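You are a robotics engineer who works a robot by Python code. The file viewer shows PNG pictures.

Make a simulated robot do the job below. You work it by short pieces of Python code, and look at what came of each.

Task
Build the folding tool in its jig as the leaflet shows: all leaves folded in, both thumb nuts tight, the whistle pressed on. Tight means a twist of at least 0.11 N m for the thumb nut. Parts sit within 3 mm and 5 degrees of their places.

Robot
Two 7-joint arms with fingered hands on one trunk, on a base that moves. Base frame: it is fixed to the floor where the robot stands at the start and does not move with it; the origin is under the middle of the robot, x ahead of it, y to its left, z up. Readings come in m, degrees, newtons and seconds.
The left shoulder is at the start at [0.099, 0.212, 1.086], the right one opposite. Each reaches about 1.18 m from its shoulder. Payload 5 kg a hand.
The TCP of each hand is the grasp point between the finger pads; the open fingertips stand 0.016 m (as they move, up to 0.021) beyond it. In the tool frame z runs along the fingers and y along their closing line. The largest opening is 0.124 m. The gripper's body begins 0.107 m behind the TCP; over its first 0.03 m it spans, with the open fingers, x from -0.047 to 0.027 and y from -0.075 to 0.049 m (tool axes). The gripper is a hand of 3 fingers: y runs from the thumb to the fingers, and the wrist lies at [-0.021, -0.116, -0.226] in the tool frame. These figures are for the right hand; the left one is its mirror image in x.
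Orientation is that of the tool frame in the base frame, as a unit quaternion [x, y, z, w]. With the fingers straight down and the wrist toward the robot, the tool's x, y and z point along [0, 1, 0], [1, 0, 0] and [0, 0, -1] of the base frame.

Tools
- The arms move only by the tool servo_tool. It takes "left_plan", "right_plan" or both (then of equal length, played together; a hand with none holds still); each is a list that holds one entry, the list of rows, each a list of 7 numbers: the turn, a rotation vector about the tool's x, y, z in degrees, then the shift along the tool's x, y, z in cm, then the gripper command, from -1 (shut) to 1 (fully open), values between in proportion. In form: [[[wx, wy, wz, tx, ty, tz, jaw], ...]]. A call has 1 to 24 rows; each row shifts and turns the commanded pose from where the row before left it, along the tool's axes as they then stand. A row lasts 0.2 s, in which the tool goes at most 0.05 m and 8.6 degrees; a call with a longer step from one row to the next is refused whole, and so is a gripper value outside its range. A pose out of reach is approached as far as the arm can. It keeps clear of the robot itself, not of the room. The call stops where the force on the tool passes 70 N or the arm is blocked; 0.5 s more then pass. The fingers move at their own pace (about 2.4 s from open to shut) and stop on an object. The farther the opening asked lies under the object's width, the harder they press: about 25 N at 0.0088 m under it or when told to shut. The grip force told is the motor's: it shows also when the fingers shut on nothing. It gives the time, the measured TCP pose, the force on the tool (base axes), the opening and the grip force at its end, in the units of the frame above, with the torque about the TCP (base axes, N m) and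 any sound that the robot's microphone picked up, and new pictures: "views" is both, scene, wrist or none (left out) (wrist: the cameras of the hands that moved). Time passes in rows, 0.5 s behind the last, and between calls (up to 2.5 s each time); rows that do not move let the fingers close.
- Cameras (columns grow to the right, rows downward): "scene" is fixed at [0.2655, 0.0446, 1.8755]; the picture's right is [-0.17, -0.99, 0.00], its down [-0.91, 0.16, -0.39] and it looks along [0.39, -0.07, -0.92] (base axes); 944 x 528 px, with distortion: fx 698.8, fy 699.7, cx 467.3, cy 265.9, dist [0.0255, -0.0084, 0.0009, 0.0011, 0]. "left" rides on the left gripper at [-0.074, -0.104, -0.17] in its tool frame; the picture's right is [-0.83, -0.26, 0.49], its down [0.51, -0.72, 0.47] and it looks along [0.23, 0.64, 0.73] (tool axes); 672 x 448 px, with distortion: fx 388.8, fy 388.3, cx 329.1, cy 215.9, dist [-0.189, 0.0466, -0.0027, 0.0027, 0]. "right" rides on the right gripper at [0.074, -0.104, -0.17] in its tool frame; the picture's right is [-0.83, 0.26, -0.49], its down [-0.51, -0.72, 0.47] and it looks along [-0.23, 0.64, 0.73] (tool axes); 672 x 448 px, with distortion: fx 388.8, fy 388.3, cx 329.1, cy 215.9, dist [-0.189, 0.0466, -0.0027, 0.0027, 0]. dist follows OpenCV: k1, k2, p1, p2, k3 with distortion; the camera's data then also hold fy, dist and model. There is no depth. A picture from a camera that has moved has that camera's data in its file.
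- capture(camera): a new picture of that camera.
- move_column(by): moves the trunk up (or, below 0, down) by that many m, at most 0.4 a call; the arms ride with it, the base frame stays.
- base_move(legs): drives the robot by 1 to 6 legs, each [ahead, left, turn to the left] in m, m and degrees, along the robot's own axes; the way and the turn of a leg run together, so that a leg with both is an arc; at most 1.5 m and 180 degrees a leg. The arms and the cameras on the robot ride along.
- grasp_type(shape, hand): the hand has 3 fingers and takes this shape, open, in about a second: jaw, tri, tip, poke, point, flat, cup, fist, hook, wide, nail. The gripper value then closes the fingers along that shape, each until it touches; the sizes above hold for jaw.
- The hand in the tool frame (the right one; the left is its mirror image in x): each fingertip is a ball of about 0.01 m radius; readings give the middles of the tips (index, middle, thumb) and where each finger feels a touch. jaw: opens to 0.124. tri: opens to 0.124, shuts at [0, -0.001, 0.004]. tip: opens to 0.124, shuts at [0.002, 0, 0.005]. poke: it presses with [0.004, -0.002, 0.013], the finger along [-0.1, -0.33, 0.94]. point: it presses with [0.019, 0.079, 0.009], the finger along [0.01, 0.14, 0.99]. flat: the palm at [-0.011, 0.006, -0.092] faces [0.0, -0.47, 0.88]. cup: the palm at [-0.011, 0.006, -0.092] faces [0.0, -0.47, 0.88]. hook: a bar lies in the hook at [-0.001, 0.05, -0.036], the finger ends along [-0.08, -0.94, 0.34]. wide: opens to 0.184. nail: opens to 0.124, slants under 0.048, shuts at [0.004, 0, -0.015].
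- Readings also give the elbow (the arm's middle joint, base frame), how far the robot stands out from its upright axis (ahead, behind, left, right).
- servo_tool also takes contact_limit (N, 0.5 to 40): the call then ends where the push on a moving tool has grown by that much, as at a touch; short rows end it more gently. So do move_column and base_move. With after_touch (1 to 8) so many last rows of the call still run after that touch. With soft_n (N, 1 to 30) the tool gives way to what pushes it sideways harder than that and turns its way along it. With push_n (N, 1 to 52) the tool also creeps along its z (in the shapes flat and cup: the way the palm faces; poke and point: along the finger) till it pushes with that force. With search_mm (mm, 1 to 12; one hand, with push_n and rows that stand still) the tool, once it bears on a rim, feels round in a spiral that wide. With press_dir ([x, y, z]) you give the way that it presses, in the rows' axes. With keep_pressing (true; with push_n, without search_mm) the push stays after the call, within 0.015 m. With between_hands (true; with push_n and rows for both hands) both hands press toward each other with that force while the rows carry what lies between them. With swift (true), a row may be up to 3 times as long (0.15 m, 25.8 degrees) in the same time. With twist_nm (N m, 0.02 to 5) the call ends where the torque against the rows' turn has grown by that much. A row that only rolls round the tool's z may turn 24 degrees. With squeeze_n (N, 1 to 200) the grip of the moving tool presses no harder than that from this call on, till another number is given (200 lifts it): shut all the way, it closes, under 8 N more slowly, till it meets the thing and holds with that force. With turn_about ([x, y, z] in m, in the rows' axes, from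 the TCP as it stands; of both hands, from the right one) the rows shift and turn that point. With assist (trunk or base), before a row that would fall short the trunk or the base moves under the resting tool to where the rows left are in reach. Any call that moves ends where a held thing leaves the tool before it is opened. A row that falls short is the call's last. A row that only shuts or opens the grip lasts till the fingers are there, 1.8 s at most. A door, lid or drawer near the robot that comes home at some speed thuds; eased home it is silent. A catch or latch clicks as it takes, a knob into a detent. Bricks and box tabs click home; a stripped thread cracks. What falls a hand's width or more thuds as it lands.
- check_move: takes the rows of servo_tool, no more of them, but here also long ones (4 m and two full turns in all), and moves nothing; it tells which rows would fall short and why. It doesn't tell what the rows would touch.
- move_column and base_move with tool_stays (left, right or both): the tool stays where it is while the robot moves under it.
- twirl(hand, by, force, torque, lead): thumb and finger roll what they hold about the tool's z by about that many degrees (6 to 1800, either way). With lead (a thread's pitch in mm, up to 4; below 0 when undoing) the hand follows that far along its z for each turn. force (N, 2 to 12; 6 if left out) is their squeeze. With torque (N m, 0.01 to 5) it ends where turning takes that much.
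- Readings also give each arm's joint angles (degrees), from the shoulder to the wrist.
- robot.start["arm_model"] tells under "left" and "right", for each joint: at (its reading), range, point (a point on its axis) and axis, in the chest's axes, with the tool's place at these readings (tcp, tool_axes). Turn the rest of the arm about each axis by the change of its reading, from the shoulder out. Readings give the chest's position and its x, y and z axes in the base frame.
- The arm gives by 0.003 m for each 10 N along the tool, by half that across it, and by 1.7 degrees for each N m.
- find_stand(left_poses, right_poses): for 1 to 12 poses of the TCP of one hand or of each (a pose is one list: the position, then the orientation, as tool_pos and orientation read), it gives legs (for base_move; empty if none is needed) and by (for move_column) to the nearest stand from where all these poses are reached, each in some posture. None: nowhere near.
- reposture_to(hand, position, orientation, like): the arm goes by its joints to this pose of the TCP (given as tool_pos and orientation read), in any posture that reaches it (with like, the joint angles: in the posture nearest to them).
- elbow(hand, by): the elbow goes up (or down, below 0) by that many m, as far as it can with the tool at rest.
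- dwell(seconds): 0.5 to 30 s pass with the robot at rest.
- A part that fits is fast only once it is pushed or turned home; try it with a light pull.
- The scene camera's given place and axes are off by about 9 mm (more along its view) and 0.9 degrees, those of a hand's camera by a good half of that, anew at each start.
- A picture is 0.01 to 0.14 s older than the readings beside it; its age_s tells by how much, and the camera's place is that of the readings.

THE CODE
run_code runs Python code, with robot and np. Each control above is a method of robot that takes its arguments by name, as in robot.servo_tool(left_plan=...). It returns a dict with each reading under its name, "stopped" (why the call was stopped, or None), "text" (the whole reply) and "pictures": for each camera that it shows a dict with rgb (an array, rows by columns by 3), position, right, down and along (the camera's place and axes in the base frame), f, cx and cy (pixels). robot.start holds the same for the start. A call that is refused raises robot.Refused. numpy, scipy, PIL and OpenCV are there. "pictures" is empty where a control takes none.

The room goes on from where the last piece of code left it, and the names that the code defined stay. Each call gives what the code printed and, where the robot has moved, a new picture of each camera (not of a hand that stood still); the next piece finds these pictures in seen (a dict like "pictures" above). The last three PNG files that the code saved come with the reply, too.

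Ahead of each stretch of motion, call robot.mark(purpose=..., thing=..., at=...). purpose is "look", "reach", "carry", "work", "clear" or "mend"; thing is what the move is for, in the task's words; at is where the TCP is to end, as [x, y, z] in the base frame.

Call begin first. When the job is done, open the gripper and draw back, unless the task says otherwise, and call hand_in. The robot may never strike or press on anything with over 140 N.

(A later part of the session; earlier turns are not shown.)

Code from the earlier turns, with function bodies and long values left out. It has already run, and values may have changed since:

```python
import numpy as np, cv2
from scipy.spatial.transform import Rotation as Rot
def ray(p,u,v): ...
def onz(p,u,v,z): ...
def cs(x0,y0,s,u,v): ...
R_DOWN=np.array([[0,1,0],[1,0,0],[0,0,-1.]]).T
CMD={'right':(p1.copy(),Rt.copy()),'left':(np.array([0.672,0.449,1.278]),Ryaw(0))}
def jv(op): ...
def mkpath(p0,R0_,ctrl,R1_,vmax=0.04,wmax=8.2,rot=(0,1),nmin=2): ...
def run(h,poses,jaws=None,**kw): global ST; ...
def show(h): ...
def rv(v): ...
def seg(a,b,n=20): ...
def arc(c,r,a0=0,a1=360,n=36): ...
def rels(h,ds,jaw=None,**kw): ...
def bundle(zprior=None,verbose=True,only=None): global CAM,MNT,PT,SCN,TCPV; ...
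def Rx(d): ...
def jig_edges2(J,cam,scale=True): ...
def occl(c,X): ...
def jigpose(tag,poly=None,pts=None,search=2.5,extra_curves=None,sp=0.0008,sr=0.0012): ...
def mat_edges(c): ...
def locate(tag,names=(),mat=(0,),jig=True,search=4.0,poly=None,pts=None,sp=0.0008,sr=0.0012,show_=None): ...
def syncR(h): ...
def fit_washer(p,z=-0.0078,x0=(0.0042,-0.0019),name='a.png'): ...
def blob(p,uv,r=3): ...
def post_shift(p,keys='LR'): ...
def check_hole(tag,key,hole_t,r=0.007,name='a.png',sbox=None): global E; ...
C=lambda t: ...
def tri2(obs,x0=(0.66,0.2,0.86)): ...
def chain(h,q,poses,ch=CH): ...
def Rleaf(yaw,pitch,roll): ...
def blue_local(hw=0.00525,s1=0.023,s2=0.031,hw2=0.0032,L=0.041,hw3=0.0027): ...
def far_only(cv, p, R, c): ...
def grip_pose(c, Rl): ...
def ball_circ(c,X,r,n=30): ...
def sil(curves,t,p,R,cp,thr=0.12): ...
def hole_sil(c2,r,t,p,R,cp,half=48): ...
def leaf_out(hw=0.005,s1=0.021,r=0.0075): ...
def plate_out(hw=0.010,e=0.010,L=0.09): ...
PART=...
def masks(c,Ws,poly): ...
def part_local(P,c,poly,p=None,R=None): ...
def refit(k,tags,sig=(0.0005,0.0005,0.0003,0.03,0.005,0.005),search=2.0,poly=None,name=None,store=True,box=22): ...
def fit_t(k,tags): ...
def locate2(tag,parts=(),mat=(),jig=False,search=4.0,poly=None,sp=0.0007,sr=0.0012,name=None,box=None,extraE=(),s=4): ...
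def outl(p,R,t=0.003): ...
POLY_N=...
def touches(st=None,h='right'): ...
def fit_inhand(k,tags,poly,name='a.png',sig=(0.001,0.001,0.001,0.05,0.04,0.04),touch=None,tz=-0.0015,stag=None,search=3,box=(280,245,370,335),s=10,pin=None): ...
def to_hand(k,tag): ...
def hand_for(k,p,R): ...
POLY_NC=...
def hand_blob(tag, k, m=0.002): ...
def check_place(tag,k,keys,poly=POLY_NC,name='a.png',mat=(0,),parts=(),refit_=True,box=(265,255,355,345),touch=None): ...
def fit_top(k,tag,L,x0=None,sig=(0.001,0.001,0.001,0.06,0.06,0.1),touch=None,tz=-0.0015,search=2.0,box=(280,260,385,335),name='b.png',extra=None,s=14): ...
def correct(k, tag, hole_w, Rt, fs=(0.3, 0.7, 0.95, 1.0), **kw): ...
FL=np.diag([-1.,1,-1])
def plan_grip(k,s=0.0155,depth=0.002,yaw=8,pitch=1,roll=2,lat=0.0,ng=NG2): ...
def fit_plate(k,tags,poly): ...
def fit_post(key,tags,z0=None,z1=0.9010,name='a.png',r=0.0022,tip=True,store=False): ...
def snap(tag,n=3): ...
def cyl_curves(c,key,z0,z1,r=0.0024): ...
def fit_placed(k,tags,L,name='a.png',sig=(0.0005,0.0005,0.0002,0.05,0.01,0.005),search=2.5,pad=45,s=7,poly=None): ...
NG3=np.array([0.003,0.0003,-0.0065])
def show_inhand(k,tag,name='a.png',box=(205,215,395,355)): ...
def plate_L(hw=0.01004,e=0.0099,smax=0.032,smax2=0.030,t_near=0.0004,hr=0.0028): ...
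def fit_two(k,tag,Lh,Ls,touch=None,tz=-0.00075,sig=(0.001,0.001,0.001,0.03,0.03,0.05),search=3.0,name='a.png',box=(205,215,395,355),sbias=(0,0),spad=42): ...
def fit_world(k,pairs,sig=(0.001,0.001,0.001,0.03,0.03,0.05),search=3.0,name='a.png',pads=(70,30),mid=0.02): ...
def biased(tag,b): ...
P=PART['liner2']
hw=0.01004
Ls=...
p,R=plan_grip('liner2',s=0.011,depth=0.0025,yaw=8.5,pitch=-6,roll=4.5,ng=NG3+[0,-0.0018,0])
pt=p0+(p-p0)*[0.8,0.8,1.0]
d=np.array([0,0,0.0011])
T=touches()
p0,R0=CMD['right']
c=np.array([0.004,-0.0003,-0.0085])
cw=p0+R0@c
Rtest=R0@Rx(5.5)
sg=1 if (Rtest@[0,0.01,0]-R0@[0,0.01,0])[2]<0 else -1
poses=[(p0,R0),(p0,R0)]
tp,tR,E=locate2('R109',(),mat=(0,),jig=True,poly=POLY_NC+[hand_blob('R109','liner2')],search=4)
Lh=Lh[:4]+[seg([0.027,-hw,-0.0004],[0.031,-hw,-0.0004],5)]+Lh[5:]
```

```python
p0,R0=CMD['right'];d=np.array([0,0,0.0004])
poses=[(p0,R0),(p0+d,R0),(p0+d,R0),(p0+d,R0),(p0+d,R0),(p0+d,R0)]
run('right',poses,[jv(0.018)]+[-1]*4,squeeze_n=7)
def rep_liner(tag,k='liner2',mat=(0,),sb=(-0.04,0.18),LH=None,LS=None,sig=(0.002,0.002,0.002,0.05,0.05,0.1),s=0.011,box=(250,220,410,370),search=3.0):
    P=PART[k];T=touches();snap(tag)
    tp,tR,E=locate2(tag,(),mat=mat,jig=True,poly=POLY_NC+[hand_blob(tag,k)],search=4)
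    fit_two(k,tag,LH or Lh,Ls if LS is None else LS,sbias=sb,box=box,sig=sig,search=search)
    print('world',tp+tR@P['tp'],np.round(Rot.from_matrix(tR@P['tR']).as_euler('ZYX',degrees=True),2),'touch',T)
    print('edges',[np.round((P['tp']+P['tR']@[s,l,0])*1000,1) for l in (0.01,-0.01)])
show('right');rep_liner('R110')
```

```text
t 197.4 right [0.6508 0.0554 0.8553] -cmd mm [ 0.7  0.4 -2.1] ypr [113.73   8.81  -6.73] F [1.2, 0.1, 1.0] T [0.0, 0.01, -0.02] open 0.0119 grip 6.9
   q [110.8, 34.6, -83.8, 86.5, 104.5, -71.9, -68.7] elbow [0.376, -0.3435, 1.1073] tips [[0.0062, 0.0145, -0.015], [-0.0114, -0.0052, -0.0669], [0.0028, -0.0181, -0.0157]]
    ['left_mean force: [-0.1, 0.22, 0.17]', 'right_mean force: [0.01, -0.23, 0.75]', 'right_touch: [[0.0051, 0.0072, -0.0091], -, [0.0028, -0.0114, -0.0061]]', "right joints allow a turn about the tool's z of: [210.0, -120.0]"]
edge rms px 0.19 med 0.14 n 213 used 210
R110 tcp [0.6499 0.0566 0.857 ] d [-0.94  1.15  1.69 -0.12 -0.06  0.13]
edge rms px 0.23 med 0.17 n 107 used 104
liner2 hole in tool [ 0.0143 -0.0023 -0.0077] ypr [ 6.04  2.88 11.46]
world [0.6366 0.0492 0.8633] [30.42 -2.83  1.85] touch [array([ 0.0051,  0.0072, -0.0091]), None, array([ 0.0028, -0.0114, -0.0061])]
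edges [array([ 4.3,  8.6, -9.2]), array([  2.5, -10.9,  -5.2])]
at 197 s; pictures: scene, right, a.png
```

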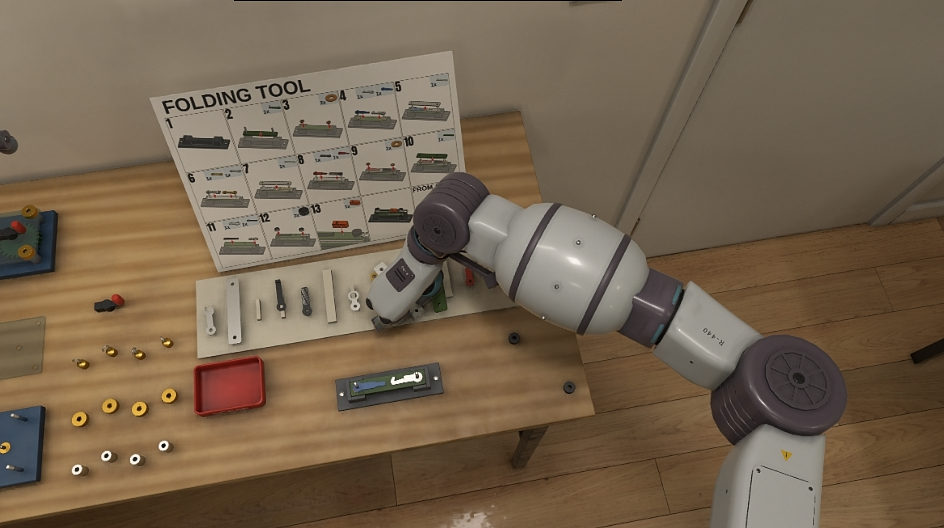

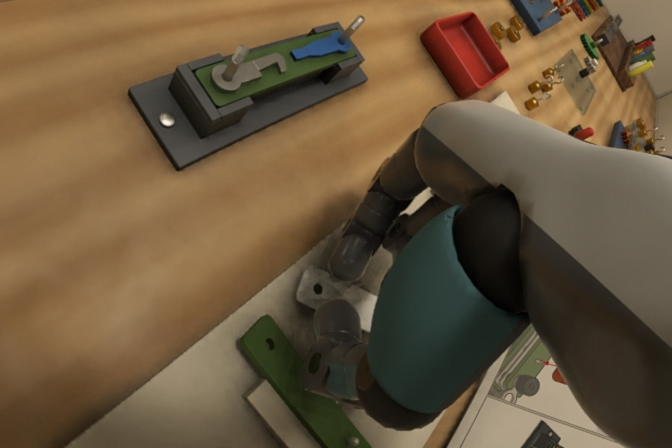

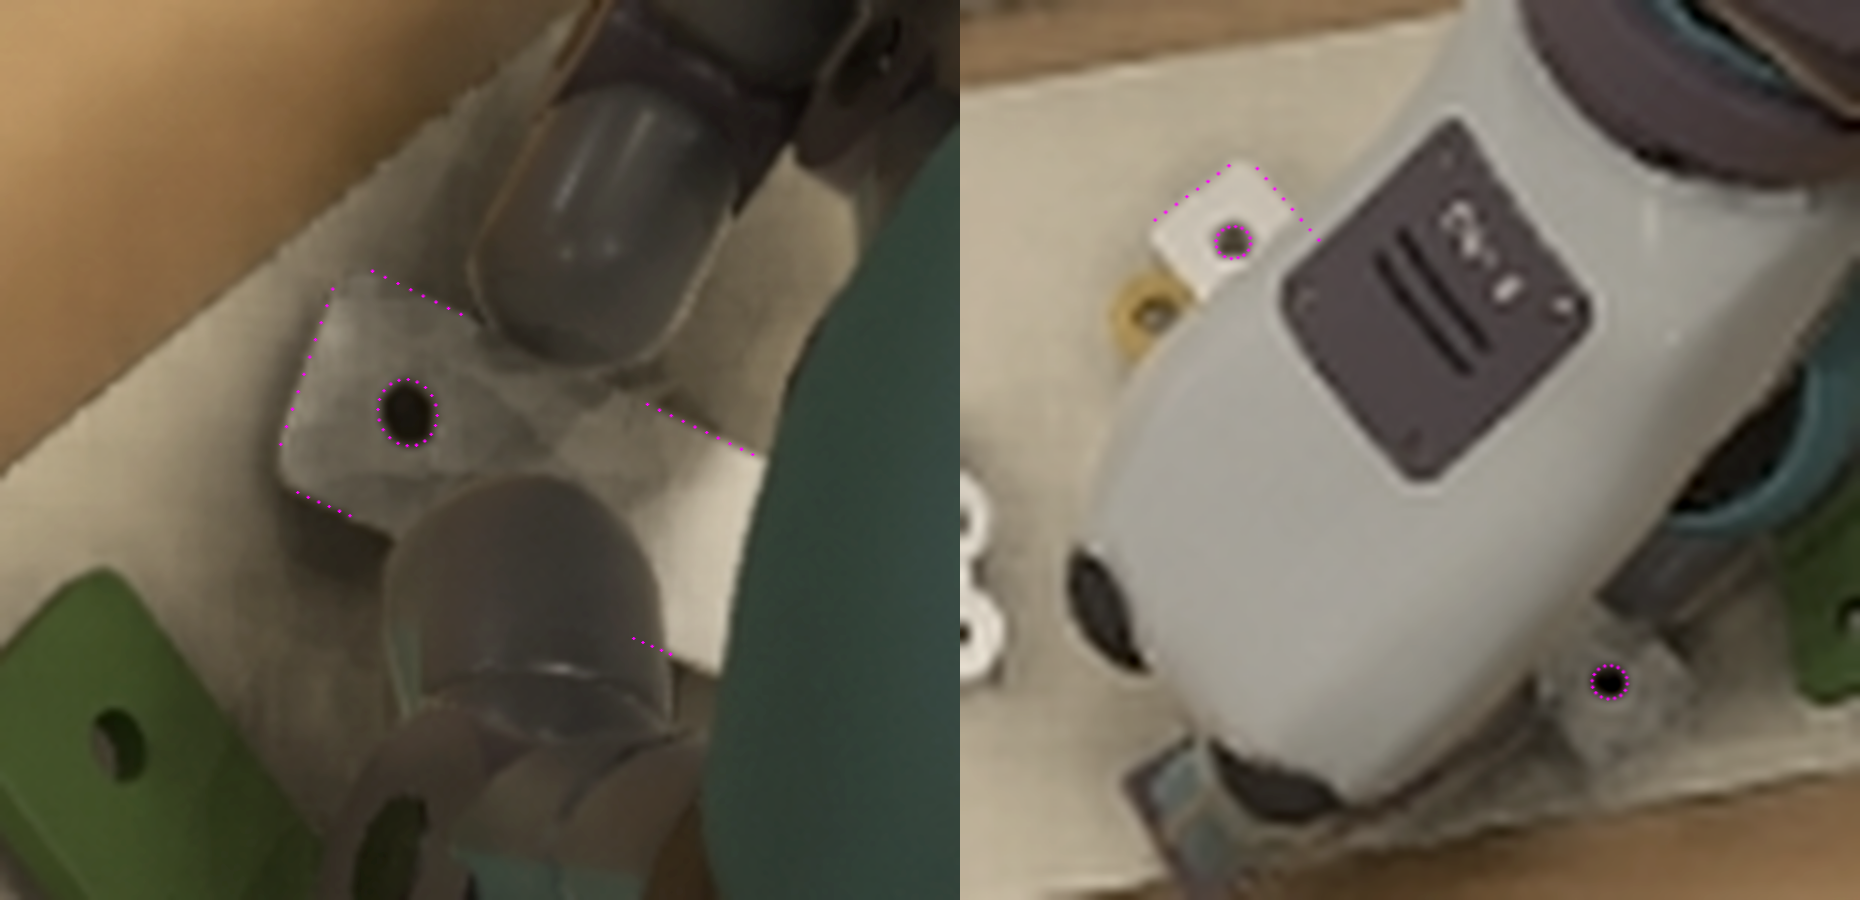

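```python
rels('right',[[0,0,z] for z in (0.001,0.0025,0.0045,0.0065,0.008,0.008,0.008)])
show('right');rep_liner('R111')
```

```text
t 198.9 right [0.6491 0.0579 0.8621] -cmd mm [-1.   2.9 -3.3] ypr [113.73   8.81  -6.73] F [0.1, -0.1, 0.2] T [-0.02, -0.01, -0.01] open 0.0005 grip 7.4
   q [111.4, 34.7, -84.3, 86.7, 105.1, -71.8, -68.6] elbow [0.3717, -0.3406, 1.1124] tips [[0.0057, 0.0076, -0.0152], [-0.0119, -0.0032, -0.0714], [0.0031, -0.0094, -0.0176]]
    ['left_mean force: [0.11, 0.03, 0.59]', 'right_mean force: [-0.18, -0.07, 0.02]', 'right_touch: [[0.002, 0.0001, -0.0098], -, [0.0009, -0.0007, -0.0102]]', "right joints allow a turn about the tool's z of: [210.0, -120.0]"]
edge rms px 0.20 med 0.14 n 214 used 211
R111 tcp [0.6496 0.0567 0.8641] d [ 0.48 -1.16  1.98 -0.12 -0.06  0.13]
edge rms px 0.24 med 0.26 n 107 used 65
liner2 hole in tool [ 0.0159 -0.0033 -0.0081] ypr [7.27 0.92 7.85]
world [0.6352 0.0479 0.8707] [31.97 -4.56 -1.9 ] touch [array([ 0.002 ,  0.0001, -0.0098]), None, array([ 0.0009, -0.0007, -0.0102])]
edges [array([ 6.2,  8. , -9.3]), array([  3.8, -11.7,  -6.6])]
at 199 s; pictures: scene, right, a.png
```

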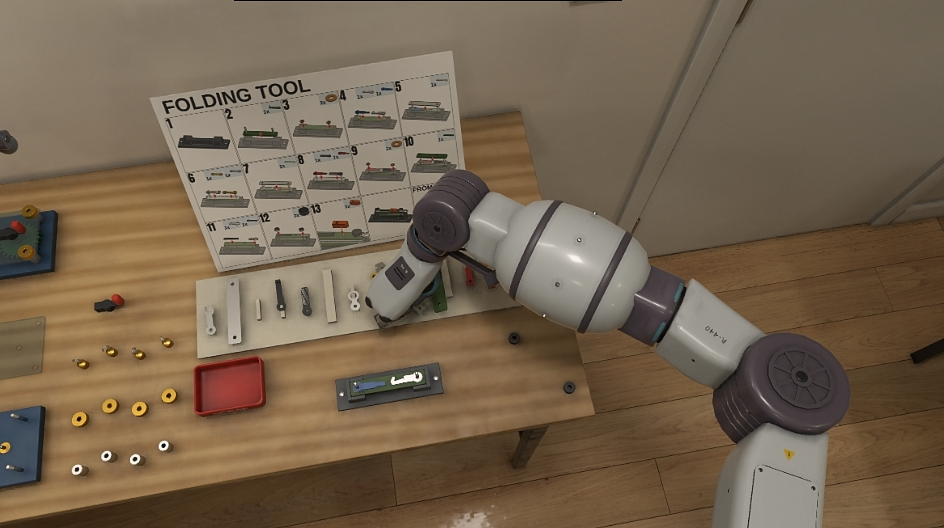

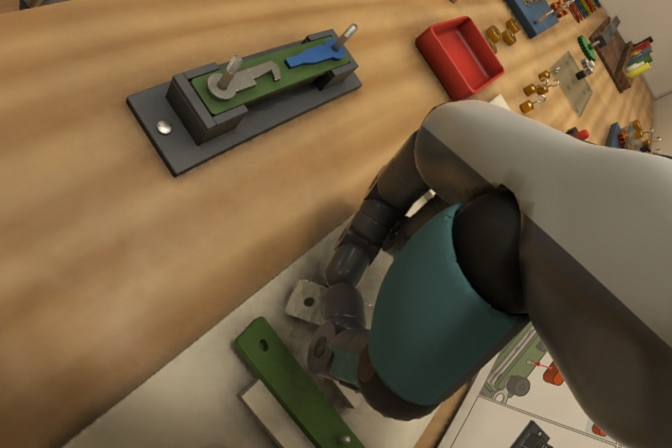

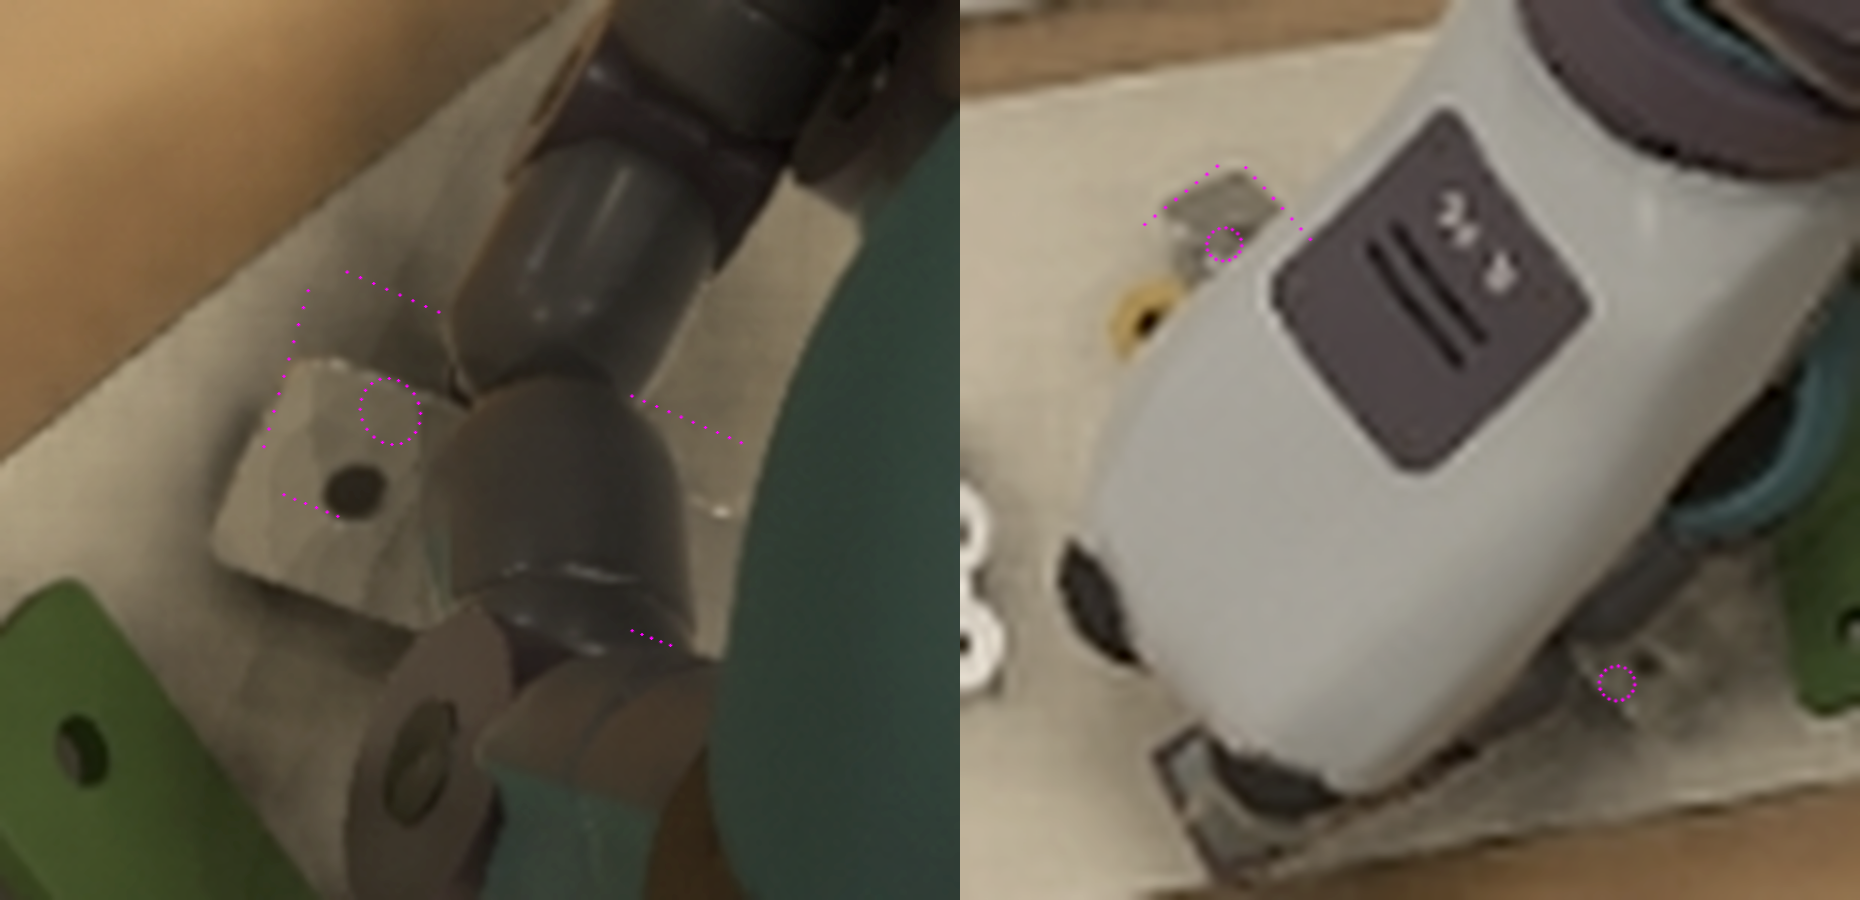

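```python
P=PART['liner2'];tp,tR=TCPV['R111']
c=CAM['R111'];cS=biased('SR111',(-0.04,0.18))
hu=cs(250,220,6,355,492);cu=cs(250,220,6,292,358);du=cs(250,220,6,208,555)
o,d=ray(c,*hu)
for z in (0.860,0.862,0.864,0.866): print(z,onz(c,*hu,z))
P['p']=onz(c,*hu,0.863);P['R']=Rleaf(*np.radians([32,2,35]))
L1=[seg([0.002,hw,0],[-0.007,hw,0],8),seg([-0.0099,hw-0.003,0],[-0.0099,-hw+0.003,0],10),seg([-0.007,-hw,0],[0.006,-hw,0],10),arc([0,0,0],0.0028,n=20),seg([0.032,hw,0],[0.028,hw,0],4)]
L2=[seg([0.1,-0.007,0],[0.1,0.007,0],8),arc([0,0,-0.0007],0.0022,n=12)]
fit_world('liner2',[('R111',L1),(cS,L2)],sig=(0.003,0.003,0.003,0.05,0.05,0.2),search=4,pads=(60,42),mid=0.02)
to_hand('liner2','R111');print(P['tp'],np.round(Rot.from_matrix(FL@P['tR']).as_euler('ZYX',degrees=True),2))
print('edges',[np.round((P['tp']+P['tR']@[0.011,l,0])*1000,1) for l in (0.01,-0.01)])
for s in (-0.01,0.02,0.045,0.06,0.1): print(s,[np.round(P['p']+P['R']@[s,l,-0.0015],4) for l in (0.01,-0.01)])
show_inhand('liner2','R111',name='b.png',box=(250,220,410,370))
```

```text
0.86 [0.6411 0.0465 0.86  ]
0.862 [0.6405 0.0454 0.862 ]
0.864 [0.64   0.0444 0.864 ]
0.866 [0.6395 0.0433 0.866 ]
edge rms px 0.24 med 0.17 n 72 used 72
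liner2 [0.6392 0.0431 0.8665] ypr [32.28 -4.01 34.55]
[ 0.0148 -0.0086 -0.0029] [ 7.67  1.41 44.33]
edges [array([ 4.7,  0. , -9.6]), array([  3.1, -14.2,   4.4])]
-0.01 [array([0.6257, 0.0453, 0.8702]), array([0.6351, 0.0318, 0.8589])]
0.02 [array([0.651 , 0.0612, 0.8723]), array([0.6604, 0.0477, 0.861 ])]
0.045 [array([0.672 , 0.0746, 0.8741]), array([0.6815, 0.0611, 0.8628])]
0.06 [array([0.6847, 0.0826, 0.8751]), array([0.6942, 0.069 , 0.8638])]
0.1 [array([0.7184, 0.1039, 0.8779]), array([0.7279, 0.0904, 0.8666])]
at 199 s; pictures: a.png, b.png
```

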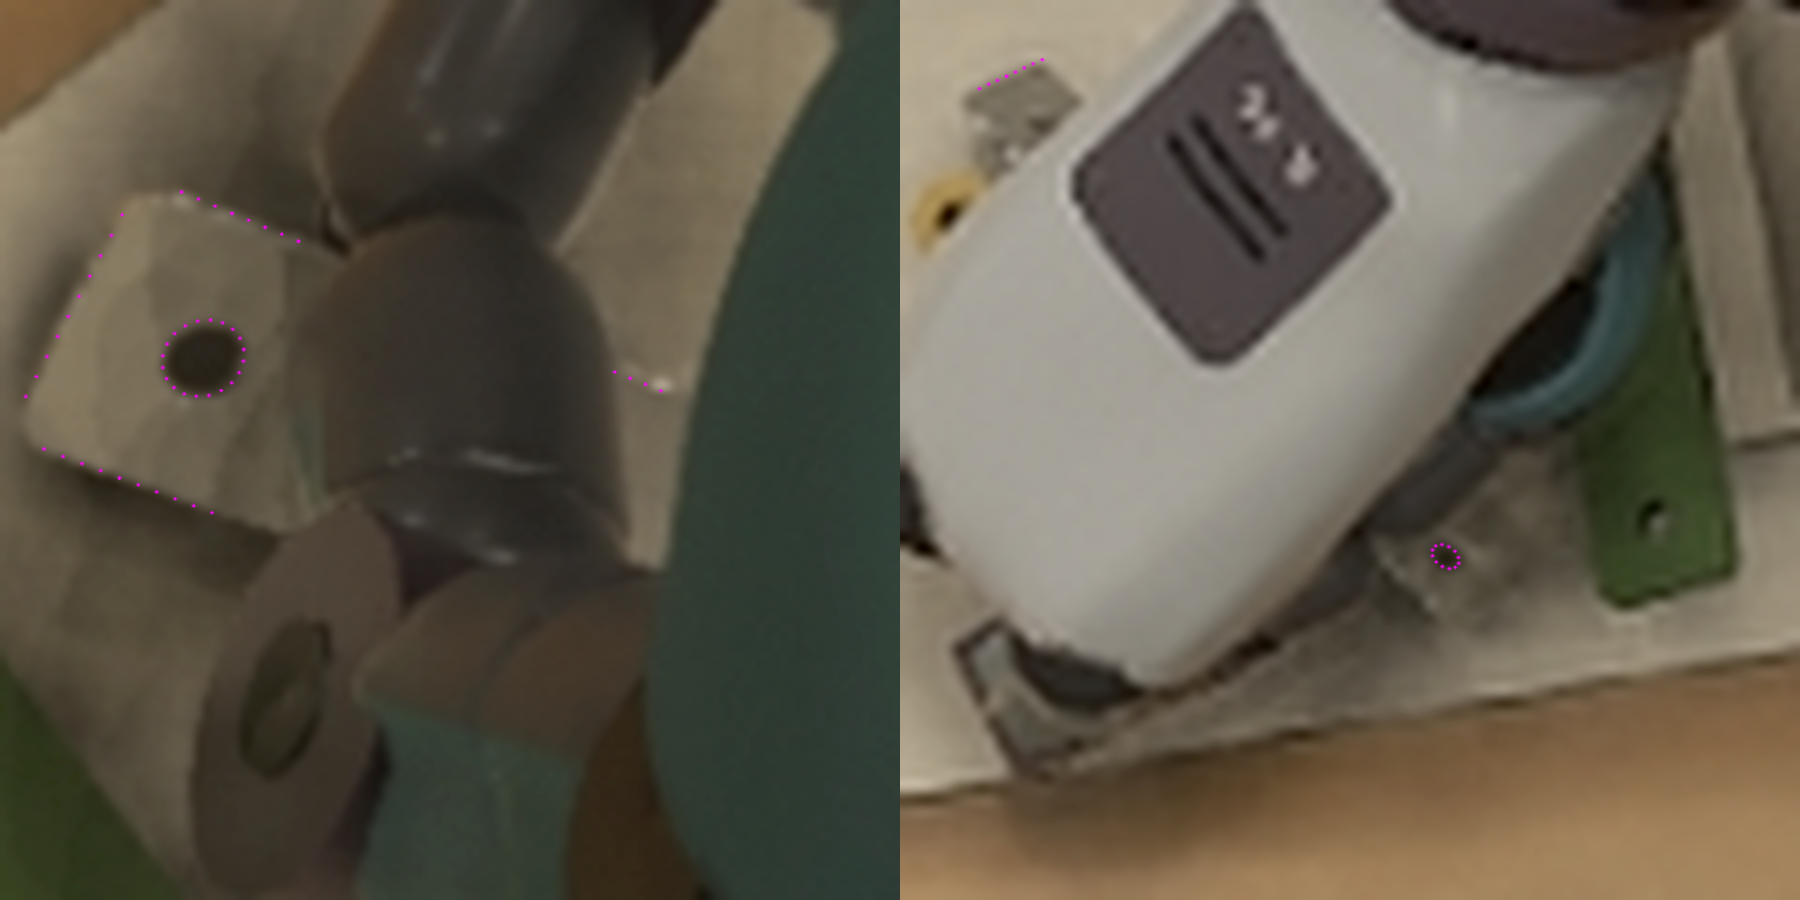

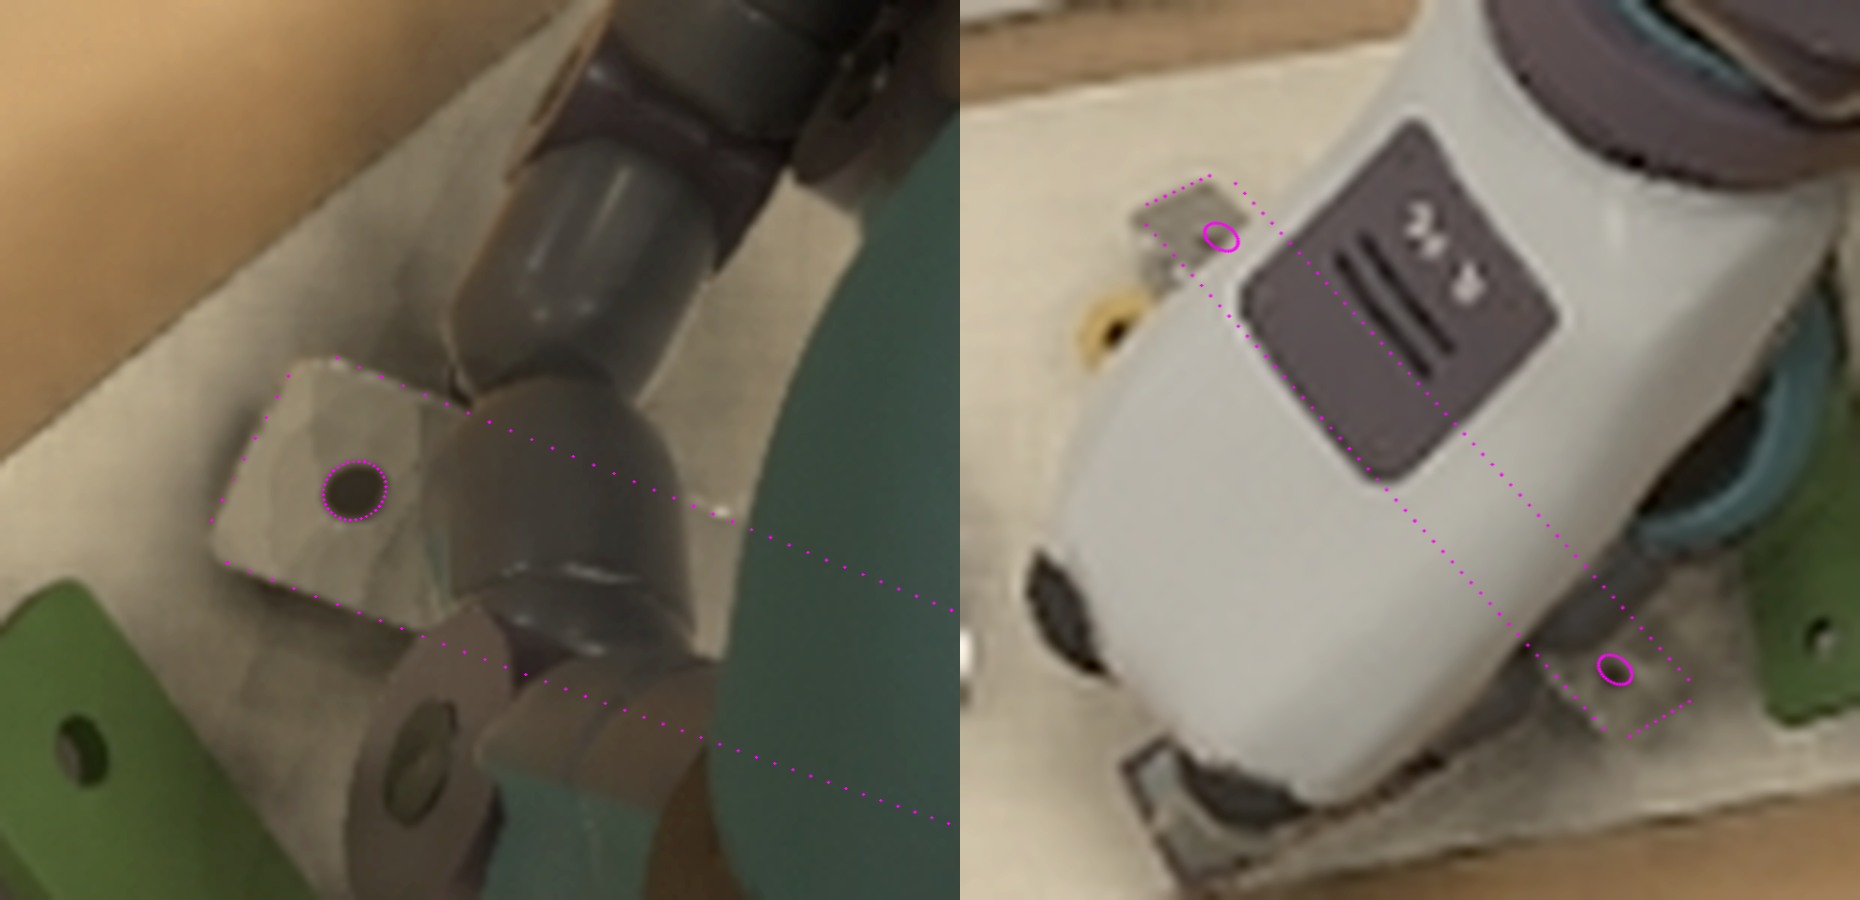

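```python
CMD['right']=tuple(x.copy() for x in TCPV['R111'])
p0,R0=CMD['right']
com0=np.array([0.6762,0.0696,0]);com1=np.array([0.6605,0.0700,0]);dy=np.radians(16-32.3)
poses=[(p0,R0)]
for f in (0.04,0.14,0.3,0.5,0.7,0.86,0.96,1.0):
    Rz=rv([0,0,dy*f]);poses.append((com0+(com1-com0)*f+Rz@(p0-com0),Rz@R0))
robot.mark(purpose='mend',thing='liner',at=[float(x) for x in poses[-1][0]])
run('right',poses)
show('right');print(touches());snap('R112')
tp,tR,E=locate2('R112',(),mat=(0,),jig=True,poly=POLY_NC+[hand_blob('R112','liner2')],search=4)
show_inhand('liner2','R112',name='b.png',box=(250,220,410,370))
```

```text
t 200.9 right [0.6301 0.0667 0.8642] -cmd mm [-1.2  1.6  0.1] ypr [97.3   8.85 -6.92] F [-0.2, 0.4, 0.0] T [0.01, -0.02, 0.01] open 0.0003 grip 7.1
   q [112.5, 37.5, -86.4, 94.3, 98.1, -64.0, -47.1] elbow [0.3629, -0.3623, 1.1198] tips [[0.0072, 0.0084, -0.0148], [-0.0119, -0.0032, -0.0714], [0.0031, -0.0094, -0.0176]]
    ['right_touch: [[0.0018, -0.0006, -0.0101], -, [0.0014, -0.0007, -0.0102]]', "right joints allow a turn about the tool's z of: [190.0, -140.0]"]
[array([ 0.0018, -0.0006, -0.0101]), None, array([ 0.0014, -0.0007, -0.0102])]
edge rms px 0.25 med 0.18 n 257 used 253
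R112 tcp [0.6306 0.0657 0.866 ] d [ 0.53 -1.03  1.77 -0.06 -0.11  0.1 ]
at 201 s; pictures: scene, right, b.png
```

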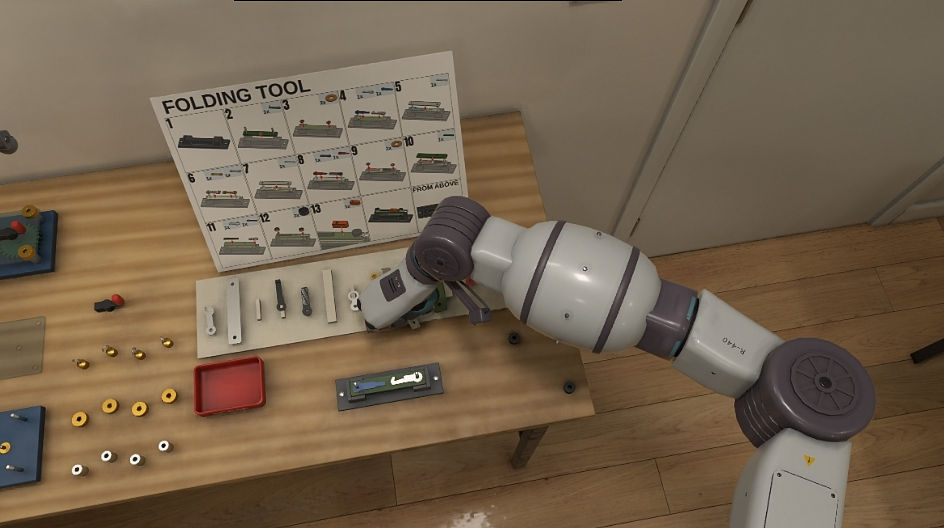

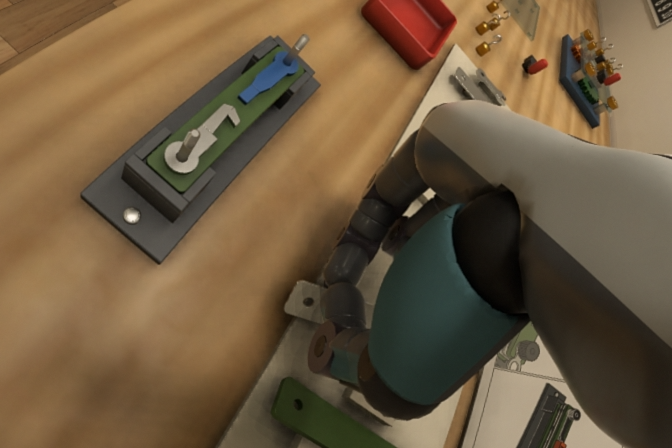

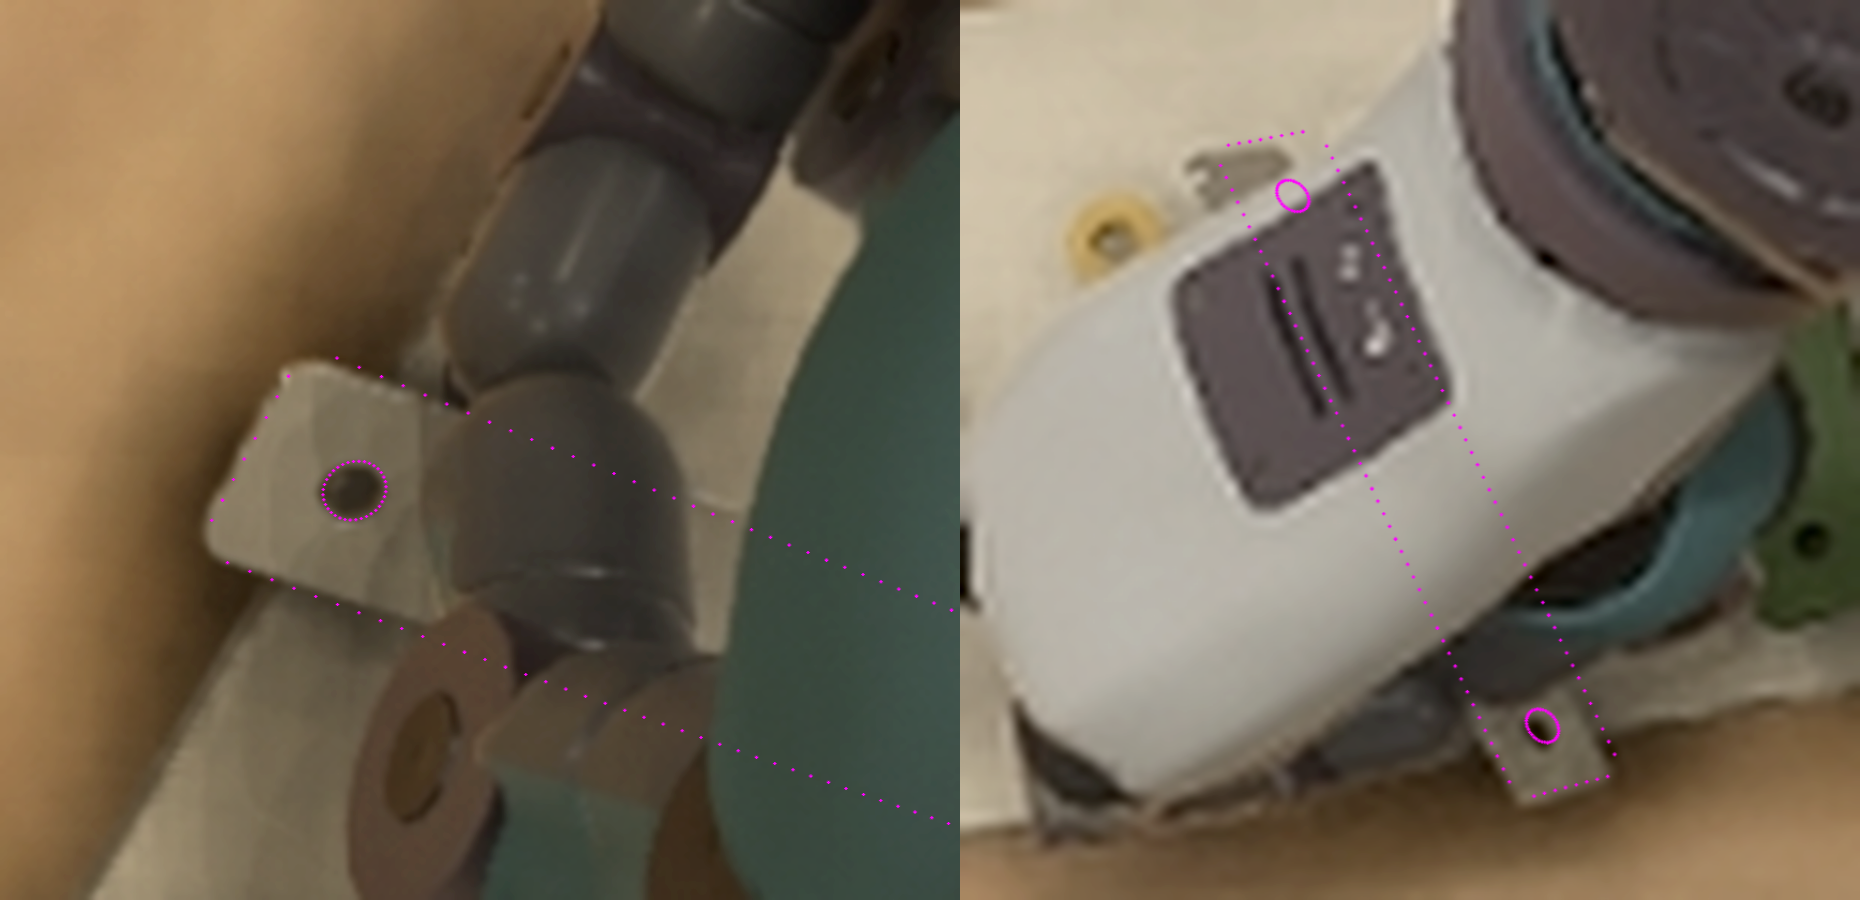

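```python
P['p']=tp+tR@P['tp'];P['R']=tR@P['tR']@Rleaf(np.radians(2.5),np.radians(-2.5),0)
L2=[seg([0.1,-0.007,0],[0.1,0.007,0],8),seg([0.098,hw,0],[0.092,hw,0],5),arc([0,0,-0.0007],0.0022,n=12),seg([-0.01,0.007,0],[-0.01,-0.007,0],8)]
fit_world('liner2',[('R112',L1),(biased('SR112',(-0.04,0.18)),L2)],sig=(0.003,0.003,0.003,0.05,0.05,0.2),search=3,pads=(60,42),mid=0.04)
for s in (-0.01,0.02,0.045,0.06,0.1): print(s,[np.round(P['p']+P['R']@[s,l,-0.0015],4) for l in (0.01,-0.01)])
```

```text
edge rms px 0.27 med 0.19 n 85 used 85
liner2 [0.6166 0.0556 0.8676] ypr [17.92 -5.4  41.23]
-0.01 [array([0.604 , 0.0605, 0.8721]), array([0.6098, 0.0466, 0.8589])]
0.02 [array([0.6325, 0.0697, 0.8749]), array([0.6383, 0.0557, 0.8618])]
0.045 [array([0.6561, 0.0773, 0.8772]), array([0.6619, 0.0634, 0.8641])]
0.06 [array([0.6703, 0.0819, 0.8786]), array([0.6762, 0.068 , 0.8655])]
0.1 [array([0.7082, 0.0942, 0.8824]), array([0.714 , 0.0802, 0.8693])]
at 201 s; pictures: a.png
```

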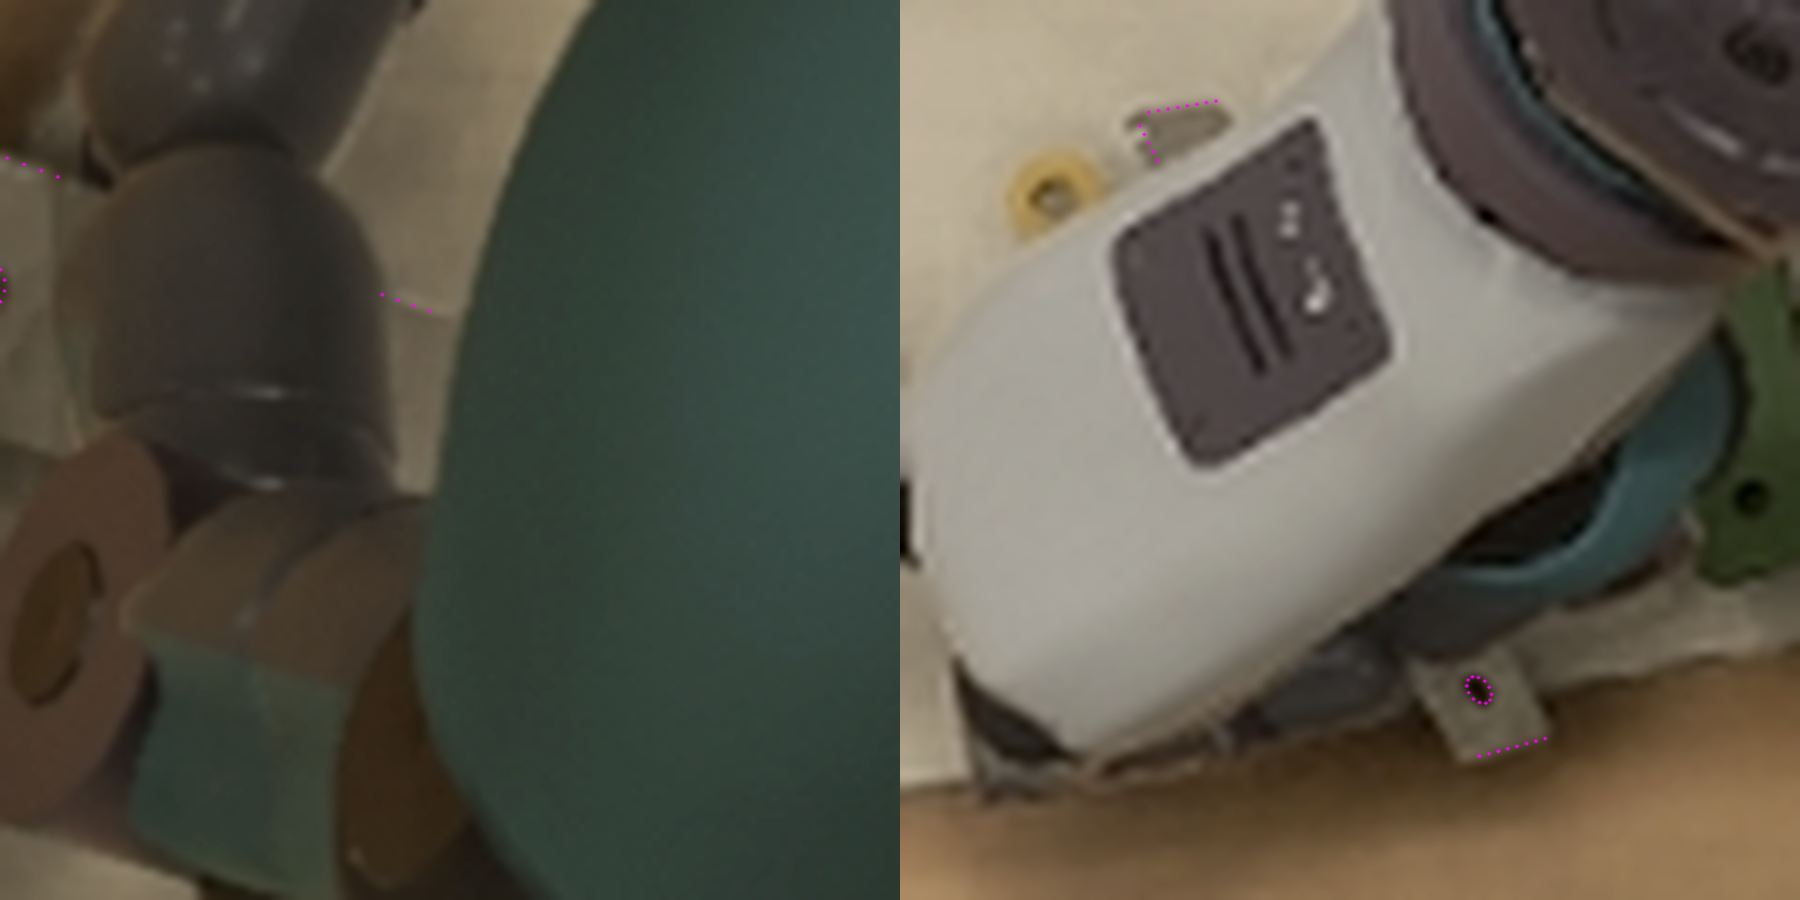

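```python
p0,R0=CMD['right'];d=np.array([0.0015,-0.0030,-0.0040])
poses=[(p0,R0)]+[(p0+d*f,R0) for f in (0.25,0.6,0.9,1,1,1,1,1,1)]
run('right',poses,[-1]*4+[jv(0.005),jv(0.010),jv(0.016),jv(0.022),jv(0.022)])
show('right');print(touches());snap('R113')
tp,tR,E=locate2('R113',(),mat=(0,),jig=True,poly=POLY_N+[[(280,270),(380,270),(380,340),(280,340)]],search=4)
P['R']=Rleaf(np.radians(19),0,0);P['p']=np.array([0.6603,0.070,0.8648])-P['R']@[0.045,0,0];to_hand('liner2','R113')
show_inhand('liner2','R113',name='b.png',box=(250,220,410,370))
```

```text
t 203.7 right [0.632  0.0629 0.8608] -cmd mm [-0.8  0.8  0.7] ypr [97.3   8.85 -6.92] F [-0.7, 0.0, 0.3] T [-0.03, 0.0, 0.02] open 0.0215 grip 0.0
   q [112.1, 37.7, -86.3, 93.9, 98.2, -63.9, -47.7] elbow [0.3613, -0.3679, 1.117] tips [[0.0053, 0.0206, -0.0156], [-0.012, -0.0039, -0.0568], [0.0033, -0.022, -0.0174]]
    ['left_mean force: [-0.08, -0.12, -0.05]', 'right_mean force: [0.03, 0.0, 0.09]', "right joints allow a turn about the tool's z of: [190.0, -140.0]"]
[None, None, None]
edge rms px 0.25 med 0.20 n 257 used 250
R113 tcp [0.6327 0.0622 0.8624] d [ 0.65 -0.67  1.57 -0.02 -0.13  0.15]
at 204 s; pictures: scene, right, b.png
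```

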